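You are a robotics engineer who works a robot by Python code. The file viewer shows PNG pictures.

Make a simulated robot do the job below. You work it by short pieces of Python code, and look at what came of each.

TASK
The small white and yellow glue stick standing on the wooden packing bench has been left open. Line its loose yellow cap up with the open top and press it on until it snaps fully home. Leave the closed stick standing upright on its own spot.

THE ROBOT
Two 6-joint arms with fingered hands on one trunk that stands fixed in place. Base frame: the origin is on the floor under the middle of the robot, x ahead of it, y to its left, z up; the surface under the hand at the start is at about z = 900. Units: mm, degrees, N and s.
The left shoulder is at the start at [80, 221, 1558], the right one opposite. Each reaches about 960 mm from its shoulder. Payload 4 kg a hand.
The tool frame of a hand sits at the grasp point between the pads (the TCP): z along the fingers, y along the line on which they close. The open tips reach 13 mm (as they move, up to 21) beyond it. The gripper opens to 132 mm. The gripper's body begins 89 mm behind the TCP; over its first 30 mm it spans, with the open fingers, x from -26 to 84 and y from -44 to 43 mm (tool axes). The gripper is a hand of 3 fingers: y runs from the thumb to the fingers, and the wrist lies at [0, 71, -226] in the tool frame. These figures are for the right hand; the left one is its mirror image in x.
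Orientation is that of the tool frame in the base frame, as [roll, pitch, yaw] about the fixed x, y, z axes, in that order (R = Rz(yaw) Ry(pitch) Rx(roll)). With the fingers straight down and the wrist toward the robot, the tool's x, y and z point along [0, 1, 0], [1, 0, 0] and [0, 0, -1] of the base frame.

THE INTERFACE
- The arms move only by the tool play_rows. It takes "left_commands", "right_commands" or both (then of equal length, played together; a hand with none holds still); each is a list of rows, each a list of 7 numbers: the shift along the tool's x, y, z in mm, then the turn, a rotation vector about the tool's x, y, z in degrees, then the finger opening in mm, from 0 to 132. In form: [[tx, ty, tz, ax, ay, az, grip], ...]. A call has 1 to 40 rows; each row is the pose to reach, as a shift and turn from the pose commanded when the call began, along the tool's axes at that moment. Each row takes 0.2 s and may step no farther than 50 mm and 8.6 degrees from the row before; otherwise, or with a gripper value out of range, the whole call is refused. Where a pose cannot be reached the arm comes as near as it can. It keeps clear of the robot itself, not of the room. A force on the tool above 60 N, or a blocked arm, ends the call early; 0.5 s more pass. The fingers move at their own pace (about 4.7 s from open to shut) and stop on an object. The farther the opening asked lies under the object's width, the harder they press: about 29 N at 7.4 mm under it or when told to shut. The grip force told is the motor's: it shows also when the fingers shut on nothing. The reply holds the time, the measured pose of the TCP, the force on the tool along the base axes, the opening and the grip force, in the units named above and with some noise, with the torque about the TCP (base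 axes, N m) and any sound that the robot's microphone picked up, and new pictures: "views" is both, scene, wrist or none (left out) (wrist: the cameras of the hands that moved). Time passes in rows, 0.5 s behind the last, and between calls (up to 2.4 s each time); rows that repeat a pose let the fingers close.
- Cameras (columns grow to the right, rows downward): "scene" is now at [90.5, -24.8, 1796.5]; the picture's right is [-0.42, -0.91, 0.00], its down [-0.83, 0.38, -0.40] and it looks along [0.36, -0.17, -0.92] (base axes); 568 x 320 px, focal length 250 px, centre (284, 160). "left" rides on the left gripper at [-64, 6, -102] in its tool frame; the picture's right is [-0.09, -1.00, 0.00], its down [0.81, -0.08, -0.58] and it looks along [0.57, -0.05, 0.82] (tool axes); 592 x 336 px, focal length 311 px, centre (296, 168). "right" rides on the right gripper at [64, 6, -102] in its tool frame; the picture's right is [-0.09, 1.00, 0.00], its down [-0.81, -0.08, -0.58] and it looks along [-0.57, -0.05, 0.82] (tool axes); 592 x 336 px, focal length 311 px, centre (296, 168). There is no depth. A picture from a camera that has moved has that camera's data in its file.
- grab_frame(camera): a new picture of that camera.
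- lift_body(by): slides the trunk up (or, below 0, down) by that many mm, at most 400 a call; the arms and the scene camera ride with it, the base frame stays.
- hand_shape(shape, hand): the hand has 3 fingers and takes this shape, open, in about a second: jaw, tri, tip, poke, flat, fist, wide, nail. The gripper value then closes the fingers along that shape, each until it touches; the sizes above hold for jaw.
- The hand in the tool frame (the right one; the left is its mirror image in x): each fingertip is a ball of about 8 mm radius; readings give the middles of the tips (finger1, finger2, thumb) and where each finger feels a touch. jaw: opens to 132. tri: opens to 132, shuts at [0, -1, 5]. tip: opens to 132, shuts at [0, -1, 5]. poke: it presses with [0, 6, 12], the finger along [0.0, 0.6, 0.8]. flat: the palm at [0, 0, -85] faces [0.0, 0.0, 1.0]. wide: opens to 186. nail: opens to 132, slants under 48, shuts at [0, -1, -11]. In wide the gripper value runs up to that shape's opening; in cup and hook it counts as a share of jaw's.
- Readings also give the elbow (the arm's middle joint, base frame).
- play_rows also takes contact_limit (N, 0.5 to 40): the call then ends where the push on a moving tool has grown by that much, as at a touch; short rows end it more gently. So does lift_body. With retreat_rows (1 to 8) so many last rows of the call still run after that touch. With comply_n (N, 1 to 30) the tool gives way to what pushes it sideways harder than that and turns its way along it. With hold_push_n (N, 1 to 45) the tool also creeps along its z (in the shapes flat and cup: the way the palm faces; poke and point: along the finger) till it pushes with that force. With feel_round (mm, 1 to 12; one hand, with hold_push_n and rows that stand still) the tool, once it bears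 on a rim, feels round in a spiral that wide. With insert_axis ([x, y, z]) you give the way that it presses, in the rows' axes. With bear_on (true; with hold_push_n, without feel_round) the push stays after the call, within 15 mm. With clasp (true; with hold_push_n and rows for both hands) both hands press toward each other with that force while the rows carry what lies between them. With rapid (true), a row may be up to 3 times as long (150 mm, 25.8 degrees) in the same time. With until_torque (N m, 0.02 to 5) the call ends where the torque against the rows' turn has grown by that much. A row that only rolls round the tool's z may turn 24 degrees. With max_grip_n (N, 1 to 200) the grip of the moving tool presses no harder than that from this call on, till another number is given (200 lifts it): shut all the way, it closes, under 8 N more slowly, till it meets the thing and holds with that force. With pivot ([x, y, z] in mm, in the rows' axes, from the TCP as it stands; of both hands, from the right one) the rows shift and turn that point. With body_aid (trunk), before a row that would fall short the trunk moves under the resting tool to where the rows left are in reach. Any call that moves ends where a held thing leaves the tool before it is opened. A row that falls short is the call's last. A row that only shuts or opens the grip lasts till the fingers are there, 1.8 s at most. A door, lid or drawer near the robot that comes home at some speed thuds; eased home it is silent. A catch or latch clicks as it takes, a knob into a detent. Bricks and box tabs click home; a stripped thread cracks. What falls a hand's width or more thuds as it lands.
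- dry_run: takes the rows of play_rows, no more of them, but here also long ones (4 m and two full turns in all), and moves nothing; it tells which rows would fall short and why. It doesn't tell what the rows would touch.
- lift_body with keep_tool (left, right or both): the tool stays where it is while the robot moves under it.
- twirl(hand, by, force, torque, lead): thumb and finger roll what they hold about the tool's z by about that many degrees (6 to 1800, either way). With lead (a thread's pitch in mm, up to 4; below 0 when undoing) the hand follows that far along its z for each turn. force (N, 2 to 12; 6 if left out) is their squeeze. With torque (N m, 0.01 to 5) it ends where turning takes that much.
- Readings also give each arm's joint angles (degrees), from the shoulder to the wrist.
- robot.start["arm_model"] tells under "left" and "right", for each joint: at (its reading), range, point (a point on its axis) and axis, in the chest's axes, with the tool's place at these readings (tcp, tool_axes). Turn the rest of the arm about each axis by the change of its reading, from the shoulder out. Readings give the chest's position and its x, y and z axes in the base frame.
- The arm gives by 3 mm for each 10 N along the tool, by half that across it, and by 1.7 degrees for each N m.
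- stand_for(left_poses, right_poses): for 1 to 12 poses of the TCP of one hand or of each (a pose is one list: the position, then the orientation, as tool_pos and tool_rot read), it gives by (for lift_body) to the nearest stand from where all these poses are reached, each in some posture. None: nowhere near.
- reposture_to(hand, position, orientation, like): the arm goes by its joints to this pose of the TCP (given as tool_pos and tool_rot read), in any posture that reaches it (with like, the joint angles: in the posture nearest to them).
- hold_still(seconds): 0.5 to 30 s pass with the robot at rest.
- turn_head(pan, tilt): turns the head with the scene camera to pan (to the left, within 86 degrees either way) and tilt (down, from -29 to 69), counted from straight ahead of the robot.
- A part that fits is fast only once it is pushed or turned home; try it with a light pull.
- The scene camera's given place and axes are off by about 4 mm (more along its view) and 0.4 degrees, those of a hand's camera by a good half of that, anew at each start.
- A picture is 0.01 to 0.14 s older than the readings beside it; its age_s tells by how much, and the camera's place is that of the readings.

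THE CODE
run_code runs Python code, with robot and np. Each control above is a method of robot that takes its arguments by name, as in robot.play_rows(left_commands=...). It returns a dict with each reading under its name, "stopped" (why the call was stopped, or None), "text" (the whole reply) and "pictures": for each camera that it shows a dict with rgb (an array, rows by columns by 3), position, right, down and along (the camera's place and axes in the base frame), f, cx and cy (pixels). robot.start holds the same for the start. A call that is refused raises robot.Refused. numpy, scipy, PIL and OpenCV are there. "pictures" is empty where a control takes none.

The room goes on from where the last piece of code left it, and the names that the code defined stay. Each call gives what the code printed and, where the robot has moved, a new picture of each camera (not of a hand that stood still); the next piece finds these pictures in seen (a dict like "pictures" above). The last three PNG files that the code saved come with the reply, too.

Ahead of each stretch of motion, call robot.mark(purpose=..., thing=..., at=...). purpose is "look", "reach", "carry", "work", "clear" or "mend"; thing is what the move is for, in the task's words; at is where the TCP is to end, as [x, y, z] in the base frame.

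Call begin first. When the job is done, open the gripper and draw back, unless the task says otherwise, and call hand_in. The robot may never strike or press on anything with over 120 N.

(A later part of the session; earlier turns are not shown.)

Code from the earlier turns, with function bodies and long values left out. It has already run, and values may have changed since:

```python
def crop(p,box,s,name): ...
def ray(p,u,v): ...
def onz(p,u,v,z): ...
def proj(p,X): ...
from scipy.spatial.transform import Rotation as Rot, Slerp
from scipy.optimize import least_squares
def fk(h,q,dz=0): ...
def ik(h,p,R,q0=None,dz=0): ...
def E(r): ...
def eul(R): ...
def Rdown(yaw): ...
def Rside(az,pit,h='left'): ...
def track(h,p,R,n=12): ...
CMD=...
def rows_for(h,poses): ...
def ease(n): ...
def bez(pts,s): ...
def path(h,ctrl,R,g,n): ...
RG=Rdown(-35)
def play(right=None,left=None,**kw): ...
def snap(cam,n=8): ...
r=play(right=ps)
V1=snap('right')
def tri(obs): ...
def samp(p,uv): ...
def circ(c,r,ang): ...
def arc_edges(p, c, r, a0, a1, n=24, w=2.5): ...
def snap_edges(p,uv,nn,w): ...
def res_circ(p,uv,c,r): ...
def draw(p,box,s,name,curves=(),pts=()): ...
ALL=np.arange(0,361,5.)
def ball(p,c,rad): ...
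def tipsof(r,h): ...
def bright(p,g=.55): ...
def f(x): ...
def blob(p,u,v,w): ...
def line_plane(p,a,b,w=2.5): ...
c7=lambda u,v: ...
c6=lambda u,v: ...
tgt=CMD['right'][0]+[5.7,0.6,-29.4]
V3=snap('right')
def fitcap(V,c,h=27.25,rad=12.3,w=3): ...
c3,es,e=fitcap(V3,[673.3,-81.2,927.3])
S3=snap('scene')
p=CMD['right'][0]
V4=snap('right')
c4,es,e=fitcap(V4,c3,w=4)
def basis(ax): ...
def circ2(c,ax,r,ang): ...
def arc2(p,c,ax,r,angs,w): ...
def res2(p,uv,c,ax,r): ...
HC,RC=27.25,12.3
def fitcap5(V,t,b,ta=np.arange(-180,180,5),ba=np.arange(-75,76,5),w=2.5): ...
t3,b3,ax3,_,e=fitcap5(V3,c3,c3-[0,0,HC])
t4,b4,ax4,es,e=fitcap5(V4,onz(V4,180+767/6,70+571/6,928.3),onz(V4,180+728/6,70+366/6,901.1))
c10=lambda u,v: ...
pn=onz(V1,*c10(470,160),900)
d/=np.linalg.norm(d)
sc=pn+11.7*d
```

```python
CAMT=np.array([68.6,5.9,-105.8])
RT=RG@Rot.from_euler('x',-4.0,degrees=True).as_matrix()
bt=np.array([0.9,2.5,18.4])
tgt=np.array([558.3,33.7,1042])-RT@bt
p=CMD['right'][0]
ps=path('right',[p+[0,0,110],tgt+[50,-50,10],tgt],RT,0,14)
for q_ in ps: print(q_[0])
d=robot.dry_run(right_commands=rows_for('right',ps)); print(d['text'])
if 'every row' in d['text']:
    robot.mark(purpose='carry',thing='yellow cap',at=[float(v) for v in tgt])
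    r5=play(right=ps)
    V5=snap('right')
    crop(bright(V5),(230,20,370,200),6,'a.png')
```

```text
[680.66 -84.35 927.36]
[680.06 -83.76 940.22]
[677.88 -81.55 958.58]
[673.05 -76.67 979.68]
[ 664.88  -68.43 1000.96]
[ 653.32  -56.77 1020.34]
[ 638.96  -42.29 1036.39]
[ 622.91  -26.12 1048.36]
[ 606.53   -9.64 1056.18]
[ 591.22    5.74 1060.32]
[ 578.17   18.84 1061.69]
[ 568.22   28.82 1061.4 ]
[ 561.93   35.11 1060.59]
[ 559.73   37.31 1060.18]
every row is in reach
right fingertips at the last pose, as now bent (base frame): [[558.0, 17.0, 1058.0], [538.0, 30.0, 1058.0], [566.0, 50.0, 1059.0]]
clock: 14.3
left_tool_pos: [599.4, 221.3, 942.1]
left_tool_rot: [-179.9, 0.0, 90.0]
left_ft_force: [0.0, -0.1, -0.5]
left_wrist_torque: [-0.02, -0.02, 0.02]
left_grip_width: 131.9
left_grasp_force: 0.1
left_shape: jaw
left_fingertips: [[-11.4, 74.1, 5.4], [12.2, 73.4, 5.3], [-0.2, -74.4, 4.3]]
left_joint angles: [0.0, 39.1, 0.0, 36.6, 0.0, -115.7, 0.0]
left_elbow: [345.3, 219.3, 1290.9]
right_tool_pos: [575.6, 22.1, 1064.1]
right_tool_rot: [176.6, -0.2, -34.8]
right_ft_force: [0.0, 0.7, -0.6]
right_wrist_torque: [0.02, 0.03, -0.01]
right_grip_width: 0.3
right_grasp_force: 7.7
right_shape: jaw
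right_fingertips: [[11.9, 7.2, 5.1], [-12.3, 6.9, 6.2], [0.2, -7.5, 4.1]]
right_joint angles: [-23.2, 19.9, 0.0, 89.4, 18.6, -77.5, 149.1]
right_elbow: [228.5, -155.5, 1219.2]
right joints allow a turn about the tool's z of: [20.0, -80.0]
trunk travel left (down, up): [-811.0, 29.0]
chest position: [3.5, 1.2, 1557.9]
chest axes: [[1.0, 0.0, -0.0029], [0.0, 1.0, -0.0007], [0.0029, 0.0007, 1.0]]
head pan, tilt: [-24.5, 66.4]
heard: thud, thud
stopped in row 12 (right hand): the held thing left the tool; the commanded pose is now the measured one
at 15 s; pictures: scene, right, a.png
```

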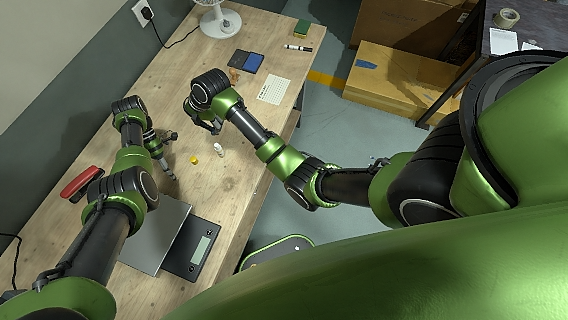

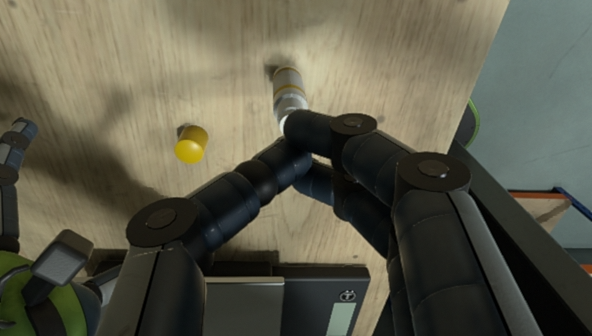

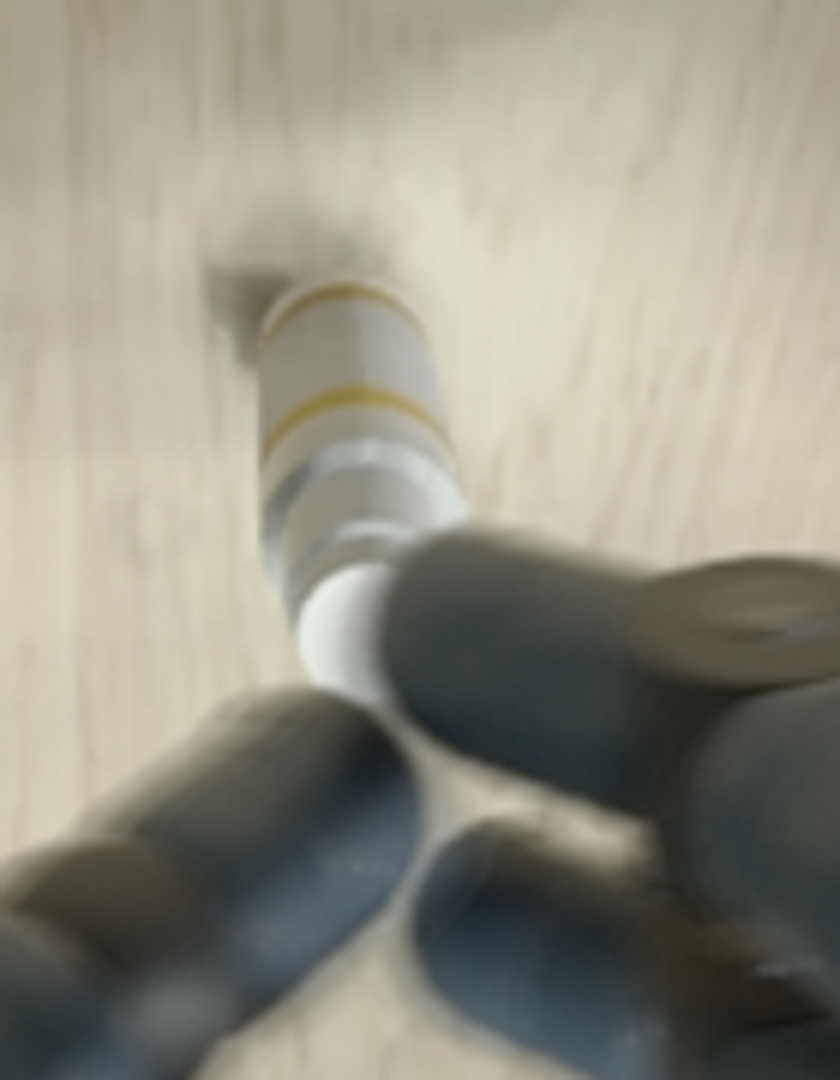

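```python
V6=snap('right'); S6=snap('scene'); L6=snap('left')
print(V5['position'],V6['position'])
crop(bright(V6,.8),(140,40,340,200),6,'a.png'); crop(S6,(150,120,250,190),10,'b.png'); crop(L6,(0,0,592,336),2,'c.png')
```

```text
[ 628.26  -12.96 1166.23] [ 628.3  -13.  1166.1]
at 15 s; pictures: a.png, b.png, c.png
```

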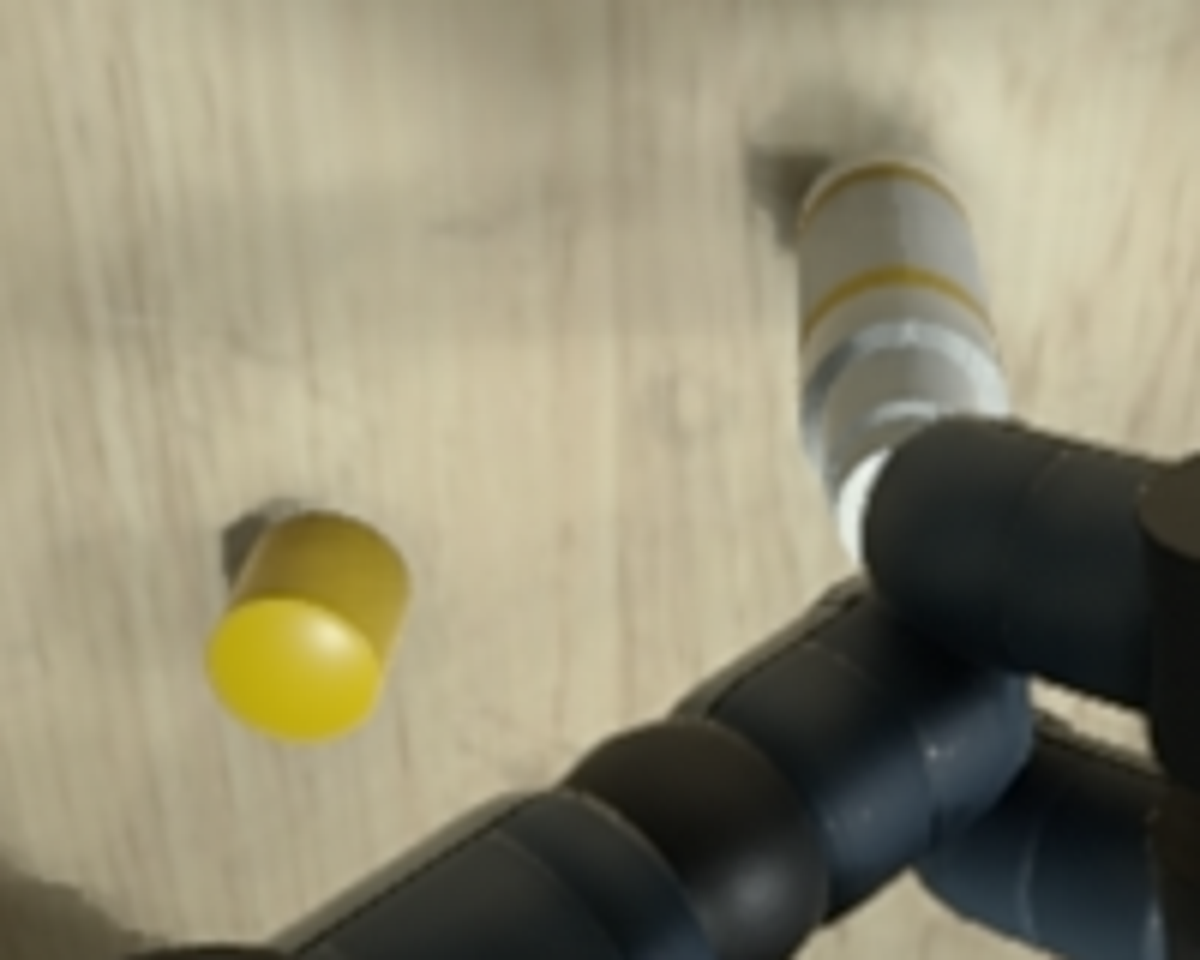

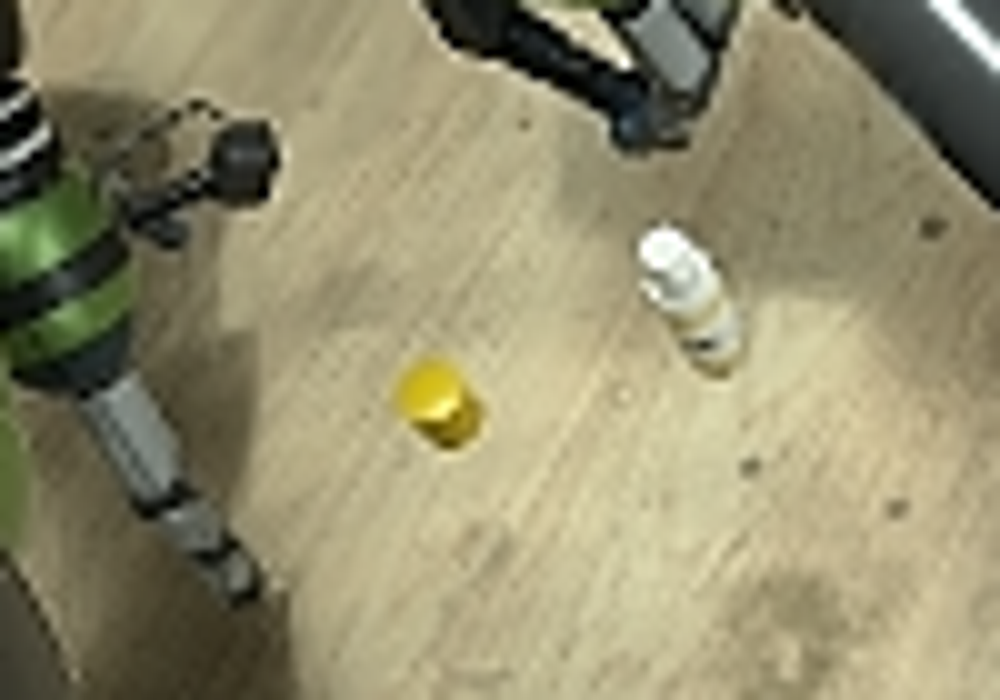

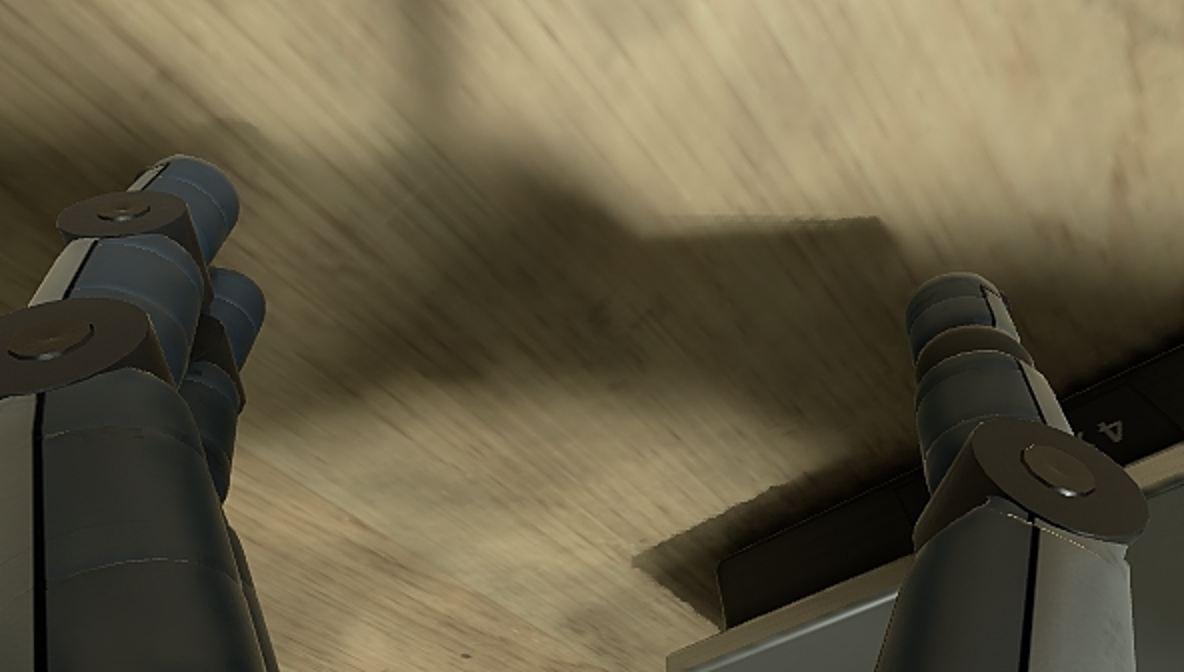

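```python
c6_,es,e=fitcap(V6,onz(V6,140+295/6,40+670/6,927.3),w=2); print(c6_,e,onz(V6,*proj(V6,c6_),927.3))
# stick rings
rings={'b2a':[949.5,11.8],'b2b':[956,11.8],'sh':[966.5,11.8],'b1a':[908.6,11.8],'b1b':[915.2,11.8]}
sxy=np.array([553,37.4])
draw(bright(V6,.8),(255,50,325,145),11,'a.png',[circ([*sxy,z],r_,ALL) for z,r_ in [(949.5,11.8),(966.5,11.8)]]+[circ([*sxy,990],7.7,ALL)])
print(onz(S6,150+448/10,120+418/10,904), onz(S6,150+715/10,120+348/10,904))
```

```text
[570.43 141.24 927.07] 0.1983790129980872 [570.48 141.09 927.3 ]
[578.02 131.05 904.  ] [563.52  27.36 904.  ]
at 15 s; pictures: a.png
```

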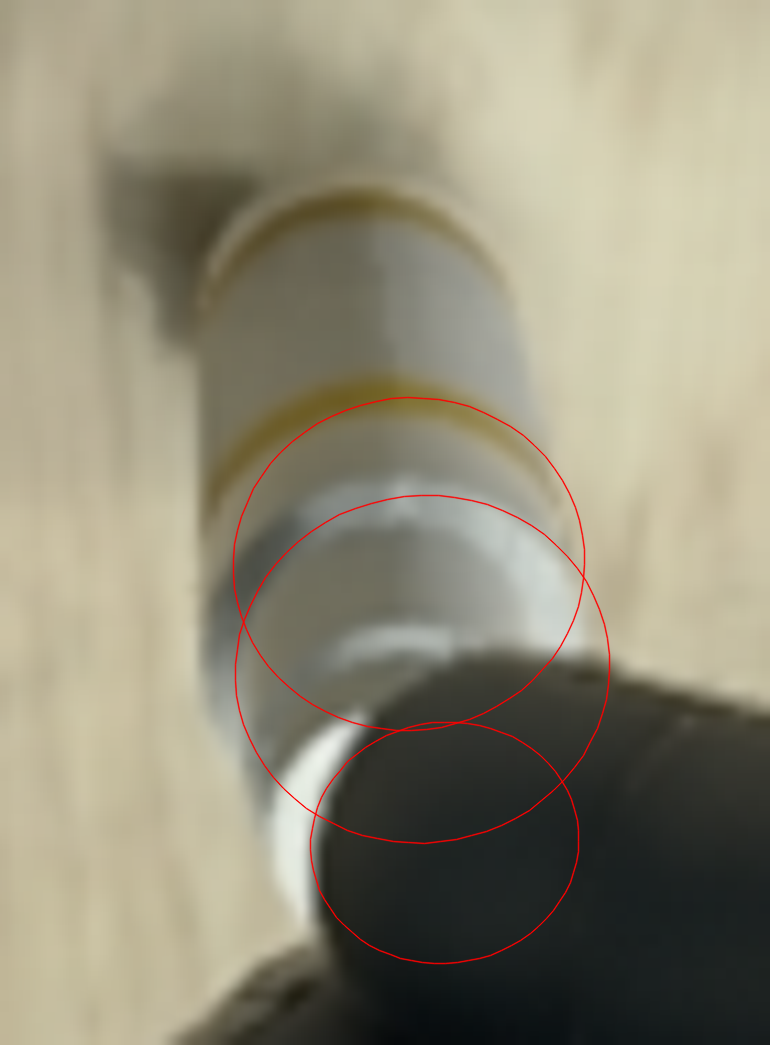

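```python
CMD['right']=(np.array(r5['right_tool_pos']),E(r5['right_tool_rot']))
RL=Rdown(200); RV=Rdown(-50)
n=21
pl=path('left',[[600,221,955],[578,165,1005],[575,138,972]],RL,44,n)
pr_=path('right',[[610,-35,1065],[636,-90,1035]],RV,60,12); pr_=pr_+[pr_[-1]]*(n-12)
q=None
for p,R,g in pl:
    q,e=ik('left',p,R,q); print(p,eul(R)[2].round(),q,round(e,1), p+R@[0,-75,13])
d=robot.dry_run(right_commands=rows_for('right',pr_),left_commands=rows_for('left',pl)); print(d['text'])
```

```text
[600.   220.99 942.46] 91.0 [   0.11   40.58    0.     33.49    0.44 -114.12    0.65] 0.0 [524.99 220.04 929.52]
[599.96 220.89 943.25] 93.0 [   0.35   40.42    0.     33.93    1.74 -114.36    2.59] 0.0 [525.04 217.22 930.31]
[599.8  220.5  944.65] 96.0 [   0.71   40.04    0.     34.87    3.82 -114.79    5.73] 0.0 [525.22 212.54 931.71]
[599.44 219.56 946.75] 100.0 [   1.13   39.38    0.     36.47    6.63 -115.37   10.01] 0.0 [525.67 205.95 933.81]
[598.77 217.81 949.63] 106.0 [   1.59   38.36    0.     38.83   10.08 -116.02   15.39] 0.0 [526.57 197.47 936.68]
[597.73 215.06 953.26] 112.0 [   2.02   36.98    0.     41.94   14.09 -116.55   21.8 ] 0.0 [528.08 187.2  940.32]
[596.28 211.19 957.56] 119.0 [   2.4    35.29    0.     45.67   18.49 -116.75   29.14] 0.0 [530.37 175.38 944.61]
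[594.44 206.19 962.33] 126.0 [   2.68   33.35    0.     49.84   23.06 -116.4    37.2 ] 0.0 [533.55 162.39 949.37]
[592.28 200.16 967.27] 133.0 [   2.84   31.24    0.     54.24   27.5  -115.32   45.7 ] 0.0 [537.68 148.72 954.31]
[589.88 193.29 972.06] 141.0 [   2.85   29.04    0.     58.69   31.52 -113.44   54.32] 0.0 [542.75 134.94 959.09]
[587.36 185.86 976.32] 149.0 [   2.71   26.82    0.     62.99   34.87 -110.8    62.76] 0.0 [548.65 121.62 963.35]
[584.87 178.18 979.72] 157.0 [   2.41   24.64    0.     67.     37.41 -107.5    70.81] 0.0 [555.21 109.29 966.75]
[582.53 170.57 982.01] 164.0 [   1.97   22.55    0.     70.59   39.09 -103.72   78.29] 0.0 [562.2   98.38 969.03]
[580.45 163.37 983.02] 171.0 [  1.42  20.63   0.    73.65  39.97 -99.66  85.13] 0.0 [569.34  89.19 970.04]
[578.71 156.82 982.78] 178.0 [  0.78  18.9    0.    76.15  40.19 -95.53  91.28] 0.0 [576.34  81.85 969.79]
[577.33 151.12 981.42] -176.0 [  0.11  17.41   0.    78.08  39.9  -91.54  96.71] 0.0 [582.91  76.33 968.43]
[576.33 146.41 979.26] -170.0 [ -0.53  16.18   0.    79.47  39.3  -87.9  101.36] 0.0 [588.77  72.45 966.27]
[575.67 142.74 976.74] -166.0 [ -1.11  15.22   0.    80.39  38.57 -84.78 105.16] 0.0 [593.69  69.94 963.74]
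[575.27 140.12 974.36] -163.0 [ -1.57  14.54   0.    80.95  37.88 -82.37 108.03] 0.0 [597.44  68.47 961.36]
[575.06 138.54 972.64] -161.0 [ -1.87  14.13   0.    81.23  37.39 -80.82 109.84] 0.0 [599.82  67.74 959.64]
[575. 138. 972.] -160.0 [ -1.97  13.98   0.    81.32  37.21 -80.28 110.47] 0.0 [600.65  67.52 959.  ]
left hand would fall short: row 4, 5, 6, 7, 8, 9, 10 (row 4: joint 5 at its end (1 is at the shoulder); short by 3.0 mm and 2.0 degrees; another posture of the arm reaches the last pose; with body_aid the robot looks for a place from which the rows are in reach)
left fingertips at the last pose, as now bent (base frame): [[559.0, 211.0, 968.0], [537.0, 203.0, 968.0], [599.0, 67.0, 969.0]]
right fingertips at the last pose, as now bent (base frame): [[641.0, -101.0, 1031.0], [626.0, -83.0, 1031.0], [638.0, -88.0, 1033.0]]
at 15 s; pictures: scene
```

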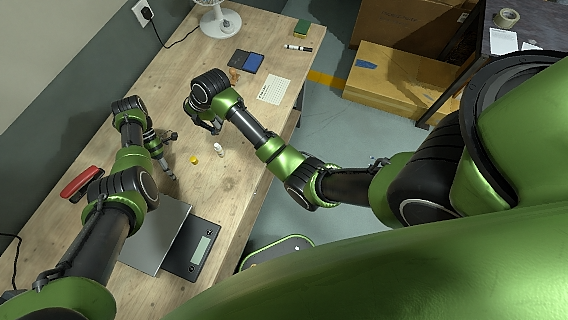

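```python
pl2=[]
for i,(p,R,g) in enumerate(pl):
    w=np.sin(np.pi*min((i+1)/14,1))**2
    pl2.append((p+[0,0,4*w],Rot.from_euler('y',-7*w,degrees=True).as_matrix()@R,g))
d=robot.dry_run(right_commands=rows_for('right',pr_),left_commands=rows_for('left',pl2)); print(d['text'])
if 'every row' in d['text']:
    robot.mark(purpose='mend',thing='yellow cap',at=[575,138,972])
    r7=play(right=pr_,left=pl2)
    L7=snap('left'); V7=snap('right')
    c7=np.array([575.7,137.5,931.8])
    draw(bright(L7),(170,40,430,220),5,'a.png',[circ(c7,12.3,ALL),circ(c7-[0,0,HC],12.3,ALL)]+[ball(L7,t,8) for t in tipsof(r7,'left')])
    u,v=proj(V7,[554,38,950]).astype(int); print(u,v)
    crop(bright(V7,.8),(u-50,v-75,u+50,v+75),7,'b.png')
```

```text
left hand would fall short: row 3, 4, 5, 6, 7, 8, 9, 10 (row 3: joint 5 at its end (1 is at the shoulder); short by 4.0 mm and 4.0 degrees; another posture of the arm reaches the last pose; with body_aid the robot looks for a place from which the rows are in reach)
left fingertips at the last pose, as now bent (base frame): [[559.0, 211.0, 968.0], [537.0, 203.0, 968.0], [599.0, 67.0, 969.0]]
right fingertips at the last pose, as now bent (base frame): [[641.0, -101.0, 1031.0], [626.0, -83.0, 1031.0], [638.0, -88.0, 1033.0]]
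at 15 s; pictures: scene
```

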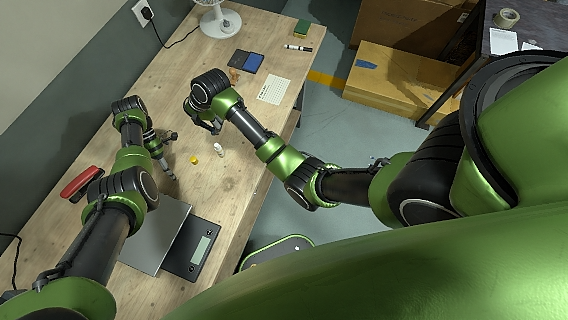

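```python
pl2=path('left',[[628,221,955],[585,160,1005],[575,138,972]],RL,44,n)
q=None
for p,R,g in pl2:
    q,e=ik('left',p,R,q); print(p,q[[3,5]],round(e,1), p+R@[0,-75,13])
d=robot.dry_run(right_commands=rows_for('right',pr_),left_commands=rows_for('left',pl2)); print(d['text'])
if 'every row' in d['text']:
    robot.mark(purpose='mend',thing='yellow cap',at=[575,138,972])
    r7=play(right=pr_,left=pl2)
    L7=snap('left'); V7=snap('right')
    c7=np.array([575.7,137.5,931.8])
    draw(bright(L7),(170,40,430,220),5,'a.png',[circ(c7,12.3,ALL),circ(c7-[0,0,HC],12.3,ALL)]+[ball(L7,t,8) for t in tipsof(r7,'left')])
    u,v=proj(V7,[554,38,950]).astype(int); print(u,v)
    crop(bright(V7,.8),(u-50,v-75,u+50,v+75),7,'b.png')
```

```text
[600.54 220.99 942.46] [  33.09 -113.93] 0.0 [525.54 220.04 929.52]
[602.   220.88 943.25] [  32.45 -113.68] 0.0 [527.08 217.21 930.31]
[604.02 220.46 944.65] [  31.83 -113.39] 0.0 [529.43 212.49 931.71]
[606.15 219.43 946.75] [  31.79 -113.23] 0.0 [532.38 205.83 933.81]
[607.96 217.55 949.63] [  32.87 -113.33] 0.0 [535.76 197.2  936.68]
[609.09 214.59 953.26] [  35.32 -113.65] 0.0 [539.45 186.72 940.32]
[609.27 210.44 957.56] [  39.01 -113.94] 0.0 [543.36 174.63 944.61]
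[608.38 205.12 962.33] [  43.58 -113.88] 0.0 [547.48 161.32 949.37]
[606.41 198.75 967.27] [  48.64 -113.18] 0.0 [551.81 147.31 954.31]
[603.49 191.56 972.06] [  53.87 -111.69] 0.0 [556.36 133.21 959.09]
[599.86 183.86 976.32] [  58.99 -109.39] 0.0 [561.15 119.62 963.35]
[595.8  176.   979.72] [  63.78 -106.4 ] 0.0 [566.14 107.11 966.75]
[591.62 168.35 982.01] [  68.09 -102.87] 0.0 [571.29  96.16 969.03]
[587.62 161.23 983.02] [ 71.79 -99.02] 0.0 [576.51  87.06 970.04]
[584.03 154.9  982.78] [ 74.83 -95.06] 0.0 [581.66  79.94 969.79]
[581.01 149.54 981.42] [ 77.2  -91.22] 0.0 [586.59  74.75 968.43]
[578.66 145.24 979.26] [ 78.93 -87.69] 0.0 [591.09  71.28 966.27]
[576.95 142.   976.74] [ 80.1  -84.66] 0.0 [594.97  69.2  963.74]
[575.83 139.76 974.36] [ 80.82 -82.32] 0.0 [598.    68.11 961.36]
[575.2  138.44 972.64] [ 81.2  -80.81] 0.0 [599.96  67.64 959.64]
[575. 138. 972.] [ 81.32 -80.28] 0.0 [600.65  67.52 959.  ]
every row is in reach
left fingertips at the last pose, as now bent (base frame): [[559.0, 211.0, 968.0], [537.0, 203.0, 968.0], [599.0, 67.0, 969.0]]
right fingertips at the last pose, as now bent (base frame): [[641.0, -101.0, 1031.0], [626.0, -83.0, 1031.0], [638.0, -88.0, 1033.0]]
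clock: 19.9
left_tool_pos: [575.0, 136.7, 973.2]
left_tool_rot: [180.0, -0.3, -159.9]
left_ft_force: [-0.4, 1.2, 0.0]
left_wrist_torque: [0.01, 0.0, 0.01]
left_grip_width: 44.2
left_grasp_force: 0.0
left_shape: jaw
left_fingertips: [[-12.4, 29.6, 5.2], [12.2, 29.9, 5.6], [0.5, -30.9, 3.5]]
left_joint angles: [-2.1, 13.5, 0.0, 82.6, 37.2, -80.9, 111.2]
left_elbow: [204.1, 218.5, 1204.2]
right_tool_pos: [634.7, -90.0, 1034.8]
right_tool_rot: [179.9, -0.1, -50.0]
right_ft_force: [0.9, -0.7, -0.7]
right_wrist_torque: [0.04, -0.01, 0.0]
right_grip_width: 60.1
right_grasp_force: 0.0
right_shape: jaw
right_fingertips: [[11.6, 37.5, 5.7], [-12.4, 38.1, 6.1], [-0.1, -39.1, 4.3]]
right_joint angles: [-9.7, 20.1, 0.0, 83.5, 20.2, -68.7, 148.4]
right_elbow: [240.2, -193.8, 1218.0]
left joints allow a turn about the tool's z of: [60.0, -50.0]
right joints allow a turn about the tool's z of: [20.0, -90.0]
trunk travel left (down, up): [-811.0, 29.0]
chest position: [3.0, 0.4, 1558.0]
chest axes: [[1.0, 0.0, -0.0028], [0.0, 1.0, -0.0001], [0.0028, 0.0001, 1.0]]
head pan, tilt: [-24.5, 66.4]
288 246
at 20 s; pictures: scene, right, left, a.png, b.png
```

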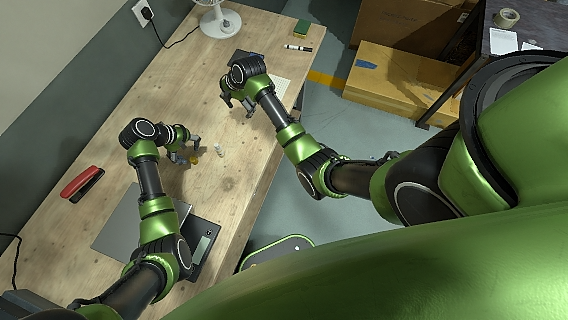

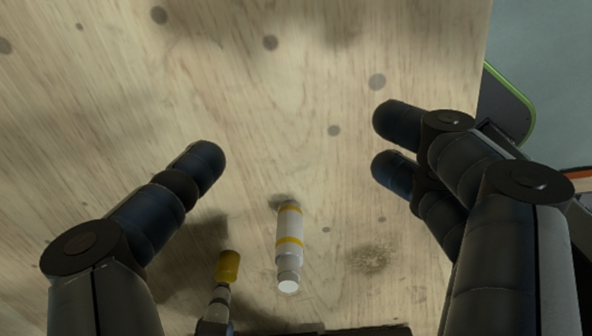

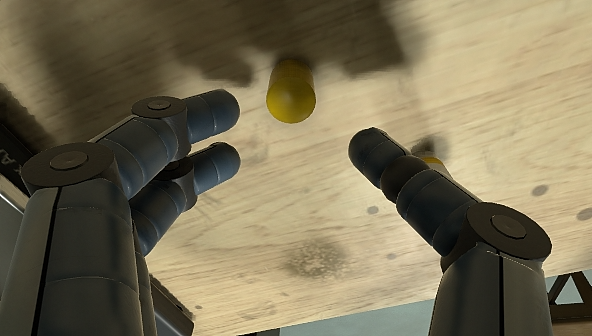

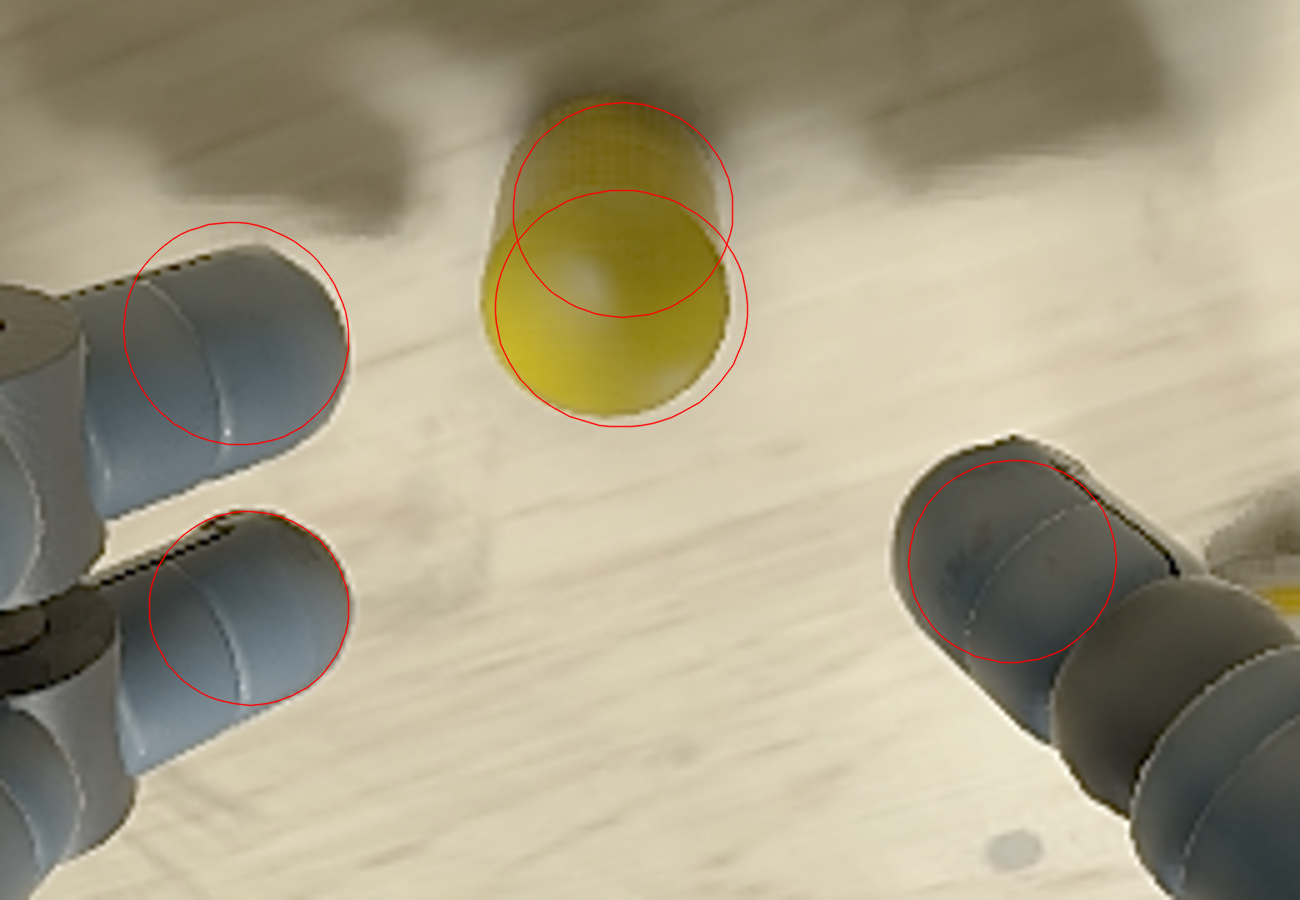

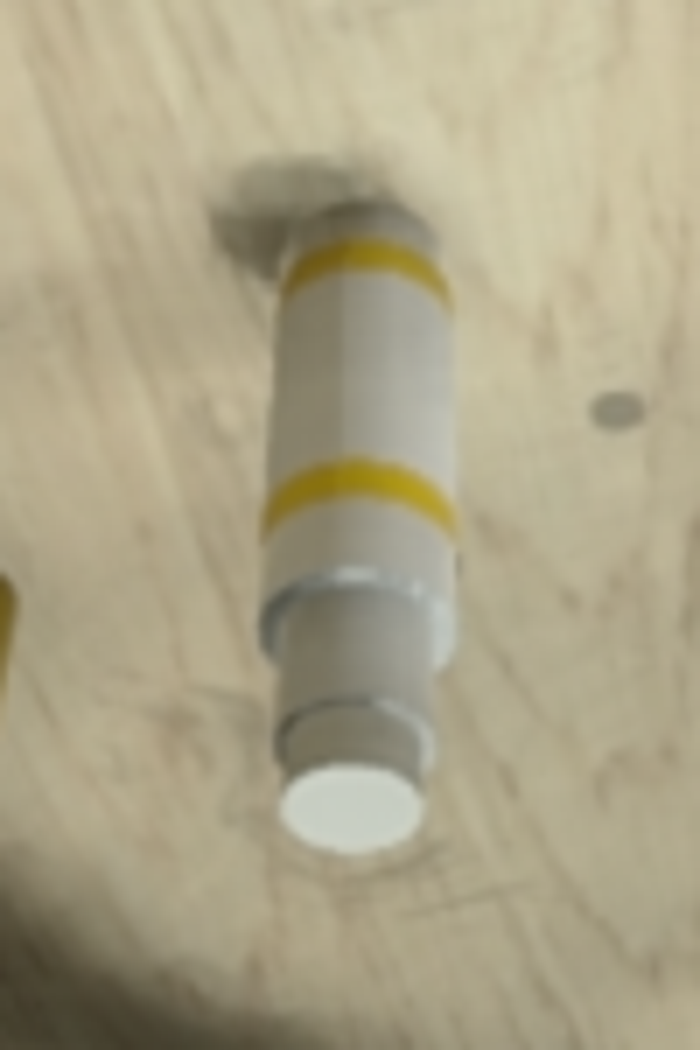

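```python
CAML=np.array([-63.0,5.8,-105.2]); CAMR=np.array([68.2,5.9,-105.8])
pL,RLm=np.array(r7['left_tool_pos']),E(r7['left_tool_rot'])
print('given',RLm.T@(L7['position']-pL))
c7,es,e=fitcap(L7,onz(L7,170+606/5,40+300/5,929),w=2); ct7=RLm.T@(c7-L7['position'])+CAML; print(c7,e,ct7,pL+RLm@ct7)
def truecam(V,rr,h):
    o=dict(V); o['position']=np.array(rr[h+'_tool_pos'])+E(rr[h+'_tool_rot'])@(CAML if h=='left' else CAMR); return o
V7t=truecam(V7,r7,'right'); V1t=truecam(V1,r,'right'); V6t=truecam(V6,r5,'right'); L7t=truecam(L7,r7,'left')
for a,b in [((334,131),(585,214)),((326,230),(373,210)),((381,218.5),None)]:
    a=blob(V7,*a,7); 
    if b: b=blob(L7,*b,7); print(tri([(V7t,*a),(L7t,*b)]))
for a,b in [((334,131),(333.5,200.5)),((326,230),(296,284.5)),((381,218.5),(353,285))]:
    a=blob(V7,*a,8); b=blob(V1,*b,9); print(onz(V7t,*a,904.5),onz(V1t,*b,904.5))
k7=lambda u,v:(238+u/7,171+v/7)
pn=onz(V7t,*k7(365,200),904.5); d=pn-V7t['position']; d[2]=0; d/=np.linalg.norm(d); sc=pn+11.3*d; print('stick',sc)
RINGS={}
for nm,uv,rad in [('b1a',(365,238),12),('b1b',(364,269),12),('b2a',(360,458),12),('b2b',(359,494),12),('sh',(356,566),11.8),('nk',(354,697),9),('top',(352,764),7.9)]:
    o,dd=ray(V7t,*k7(*uv)); k=((sc-rad*d-o)@d)/(dd@d); z=(o+k*dd)[2]
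    c=np.array([sc[0],sc[1],z]); 
    for it in range(2):
        ee=arc_edges(V7t,c,rad,*((-180,175,48) if nm=='top' else (-100,100,40) if nm in('sh','nk') else (-70,70,30)),w=1.0)
        lat=np.cross([0,0,1],d)
        s=least_squares(lambda x:np.r_[res_circ(V7t,ee,c+lat*x[0]+[0,0,x[1]],x[2]),(x[2]-rad)*(5 if nm[0]=='b' else 0)],[0,0,rad],loss='soft_l1',f_scale=.3)
        c=c+lat*s.x[0]+[0,0,s.x[1]]; rad=s.x[2]
    RINGS[nm]=(c,rad); print(nm,c,round(rad,2))
draw(bright(V7t,.8),(238,171,338,321),7,'a.png',[circ(c,rad,ALL) for c,rad in RINGS.values()])
```

```text
given [ -62.42    5.29 -101.13]
[574.84 138.87 929.6 ] 0.14471654422181512 [-1.4   2.6  39.52] [575.22 139.55 933.67]
(array([585.39, -68.76, 929.33]), [array([0.2, 0.2]), array([ 0.2, -0.3])])
(array([507.5 ,  39.75, 902.96]), [array([-1., -1.]), array([-0.7,  1.9])])
[575.23 -59.78 904.5 ] [577.12 -61.35 904.5 ]
[506.73  39.19 904.5 ] [508.4   37.53 904.5 ]
[467.86  -5.85 904.5 ] [469.52  -7.57 904.5 ]
stick [556.71  35.28 904.5 ]
b1a [556.44  35.1  913.75] 12.05
b1b [556.49  35.14 919.68] 12.05
b2a [556.68  35.26 954.22] 12.03
b2b [556.56  35.18 960.06] 12.0
sh [556.53  35.16 970.95] 11.98
nk [557.16  35.57 986.48] 8.63
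top [556.69  35.26 994.94] 8.0
at 20 s; pictures: a.png
```

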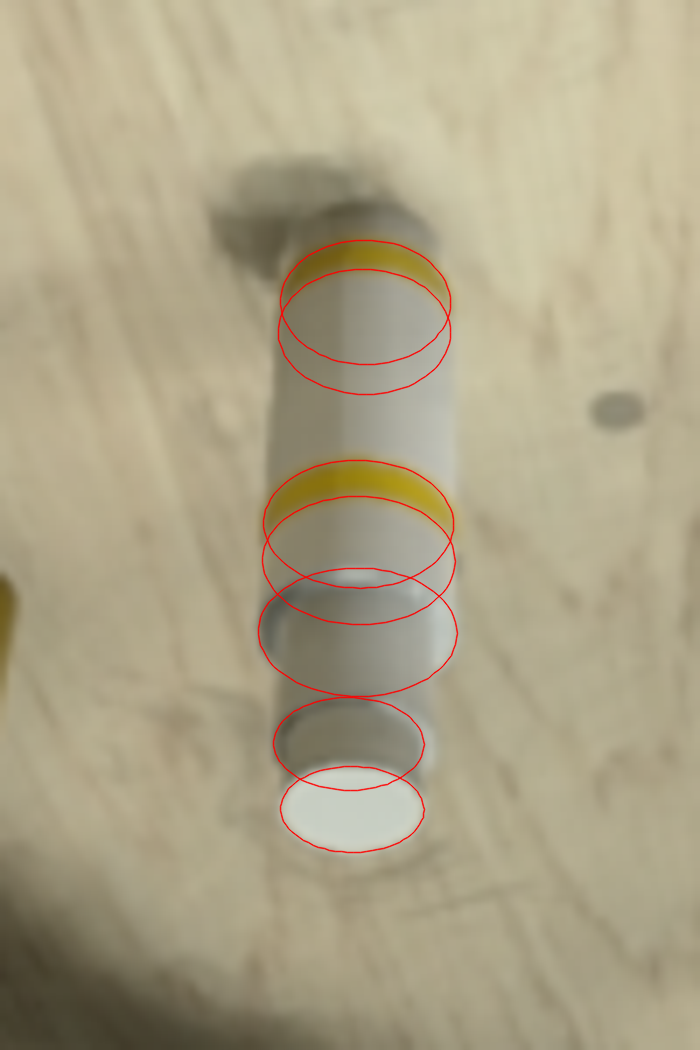

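```python
tgt=CMD['left'][0]+RLm@np.array([-1.1,0.3,48.2]); print(tgt)
robot.mark(purpose='mend',thing='yellow cap',at=[float(v) for v in tgt])
r8=play(left=path('left',[tgt],RL,36,7))
L8=truecam(snap('left'),r8,'left')
pL,RLm=np.array(r8['left_tool_pos']),E(r8['left_tool_rot'])
c8,es,e=fitcap(L8,[575,139.4,932.5],w=4); print(c8,e,RLm.T@(c8-pL))
draw(bright(L8),(180,70,420,220),6,'a.png',[circ(c8,12.3,ALL),circ(c8-[0,0,HC],12.3,ALL)],es)
V8=snap('right'); crop(bright(V8,.7),(180,220,280,320),9,'b.png')
```

```text
[575.69 138.57 923.79]
clock: 21.7
left_tool_pos: [573.7, 140.2, 926.2]
left_tool_rot: [180.0, -0.3, -159.9]
left_ft_force: [-0.4, -0.2, -0.2]
left_wrist_torque: [0.01, 0.05, 0.01]
left_grip_width: 37.1
left_grasp_force: 0.0
left_shape: jaw
left_fingertips: [[-11.9, 25.5, 5.1], [12.5, 25.8, 5.3], [0.1, -26.8, 3.4]]
left_joint angles: [-1.9, 14.1, 0.0, 73.7, 38.3, -74.5, 105.9]
left_elbow: [208.3, 218.3, 1206.5]
right_tool_pos: [634.6, -90.0, 1034.8]
right_tool_rot: [179.9, -0.1, -50.0]
right_ft_force: [0.2, -0.1, 0.3]
right_wrist_torque: [-0.01, -0.02, 0.01]
right_grip_width: 60.1
right_grasp_force: 0.1
right_shape: jaw
right_fingertips: [[11.6, 37.5, 5.7], [-12.4, 38.1, 6.1], [-0.1, -39.1, 4.3]]
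right_joint angles: [-9.7, 20.1, 0.0, 83.5, 20.2, -68.7, 148.4]
right_elbow: [240.2, -193.8, 1218.0]
left joints allow a turn about the tool's z of: [290.0, -50.0]
trunk travel left (down, up): [-811.0, 29.0]
chest position: [3.0, 0.4, 1558.0]
chest axes: [[1.0, 0.0, -0.0028], [0.0, 1.0, -0.0001], [0.0028, 0.0001, 1.0]]
head pan, tilt: [-24.5, 66.4]
[573.78 141.67 933.56] 0.15679717290174527 [-0.54  1.35 -7.36]
at 22 s; pictures: scene, left, a.png, b.png
```

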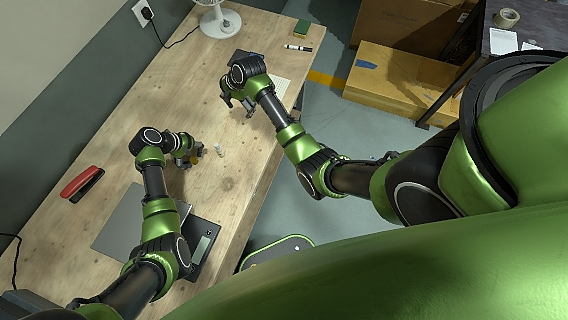

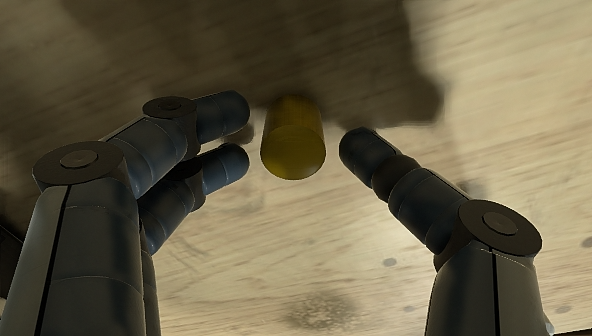

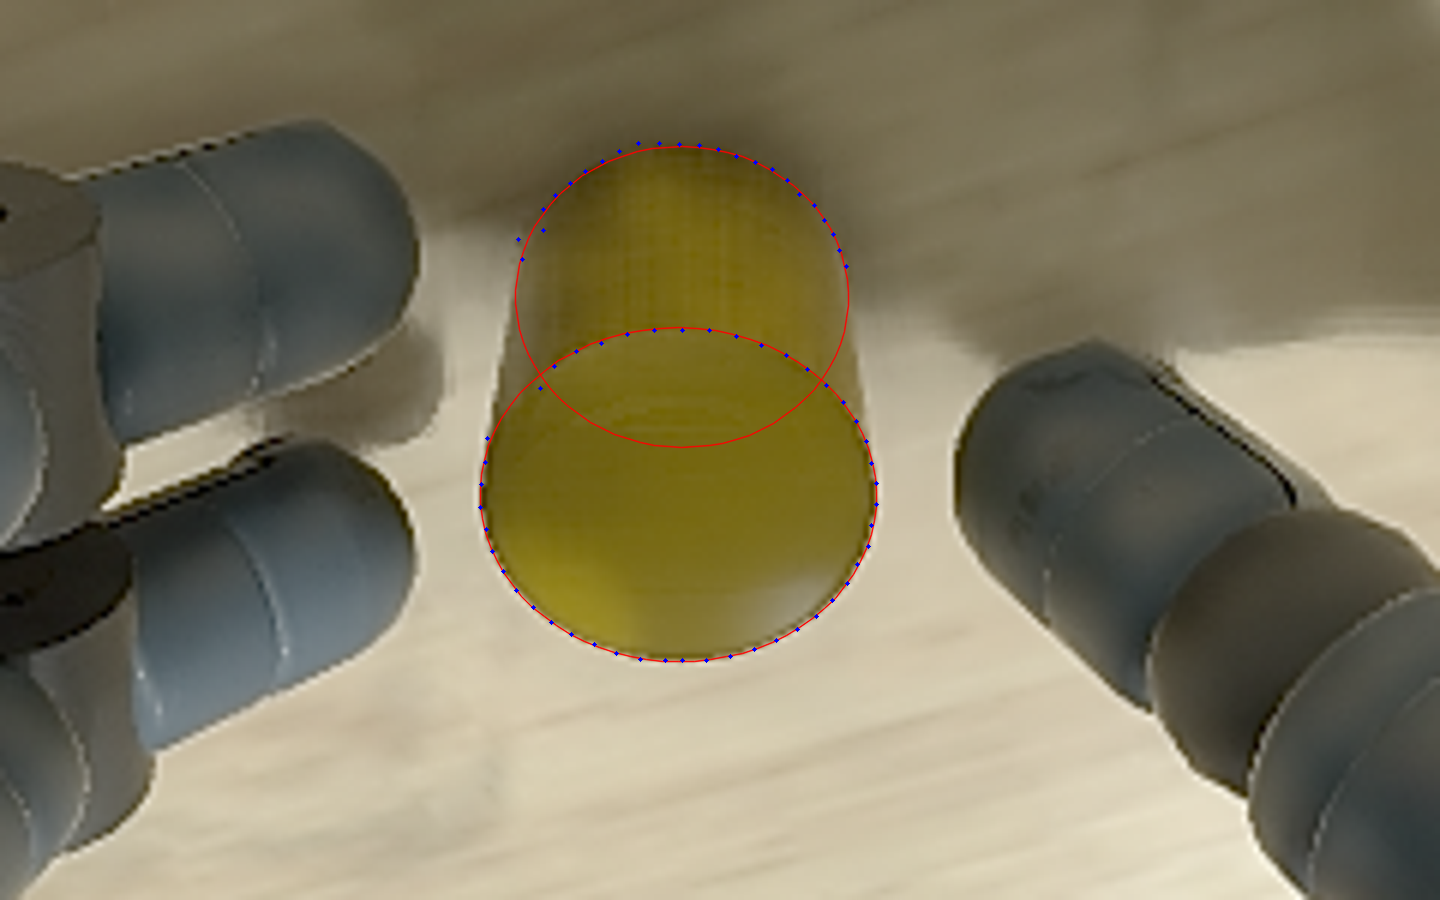

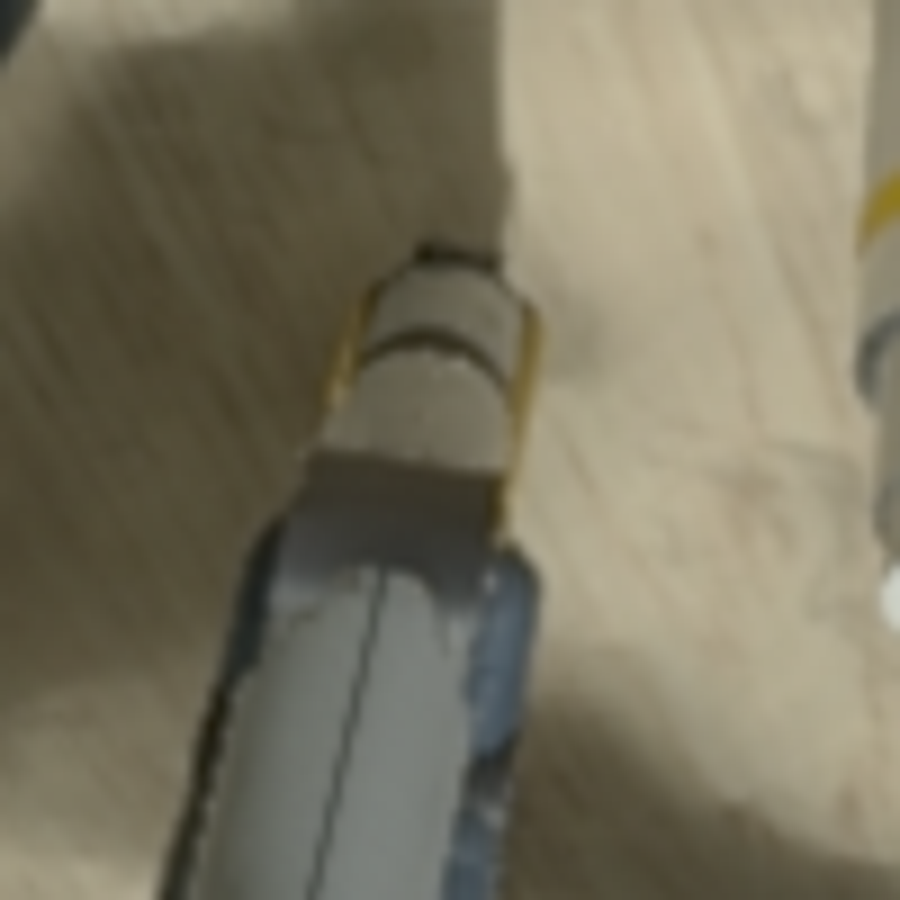

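```python
robot.mark(purpose='mend',thing='yellow cap',at=[574,140,926])
p=CMD['left'][0]
r9=play(left=[(p,RL,g) for g in (0,0)],max_grip_n=5)
def capnow(rr,t_t,b_t,name='a.png',w=3):
    L=truecam(snap('left'),rr,'left'); pL,Rm=np.array(rr['left_tool_pos']),E(rr['left_tool_rot'])
    t,b,ax,es,e=fitcap5(L,pL+Rm@t_t,pL+Rm@b_t,w=w)
    print('cap tool top',Rm.T@(t-pL),'bot',Rm.T@(b-pL),'lean tool',np.degrees(Rm.T@ax)[:2],'lean base',np.degrees(ax)[:2],'bot base',b,round(e,2))
    if name: draw(bright(L),(220,60,370,200),7,name,[circ2(t,ax,RC,ALL),circ2(b,ax,RC,ALL)],es)
    return L,Rm.T@(t-pL),Rm.T@(b-pL)
tt=RLm.T@(c8-pL); bt=tt+[0,0,HC]
L9,tt,bt=capnow(r9,tt,bt)
```

```text
clock: 23.4
left_tool_pos: [573.5, 140.1, 926.1]
left_tool_rot: [179.9, -0.3, -159.9]
left_ft_force: [0.0, 0.3, 1.3]
left_mean force: [0.09, 0.04, 0.15]
left_wrist_torque: [0.0, 0.01, 0.0]
left_grip_width: 18.1
left_grasp_force: 4.9
left_shape: jaw
left_fingertips: [[-11.4, 17.0, 4.8], [11.6, 16.7, 4.8], [0.1, -16.7, 3.5]]
left_touch: [[-8.4, 11.2, 5.8], [6.7, 11.7, 5.1], [0.4, -10.1, 3.5]]
left_joint angles: [-1.9, 14.1, 0.0, 73.7, 38.3, -74.5, 105.9]
left_elbow: [208.3, 218.3, 1206.5]
right_tool_pos: [634.6, -90.1, 1034.8]
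right_tool_rot: [179.9, -0.1, -50.0]
right_ft_force: [0.2, 0.0, 0.7]
right_mean force: [-0.27, 0.09, -0.04]
right_wrist_torque: [0.0, 0.01, 0.0]
right_grip_width: 60.1
right_grasp_force: 0.1
right_shape: jaw
right_fingertips: [[11.6, 37.5, 5.7], [-12.4, 38.1, 6.1], [-0.1, -39.1, 4.3]]
right_joint angles: [-9.7, 20.1, 0.0, 83.5, 20.2, -68.7, 148.4]
right_elbow: [240.2, -193.8, 1218.0]
left joints allow a turn about the tool's z of: [290.0, -50.0]
trunk travel left (down, up): [-811.0, 29.0]
chest position: [3.0, 0.4, 1558.0]
chest axes: [[1.0, 0.0, -0.0027], [0.0, 1.0, -0.0001], [0.0027, 0.0001, 1.0]]
head pan, tilt: [-24.5, 66.4]
cap tool top [-0.82  3.06 -7.84] bot [-1.07  2.43 19.4 ] lean tool [0.53 1.32] lean base [-0.63  1.07] bot base [573.57 142.75 906.7 ] 0.14
at 23 s; pictures: scene, left, a.png
```

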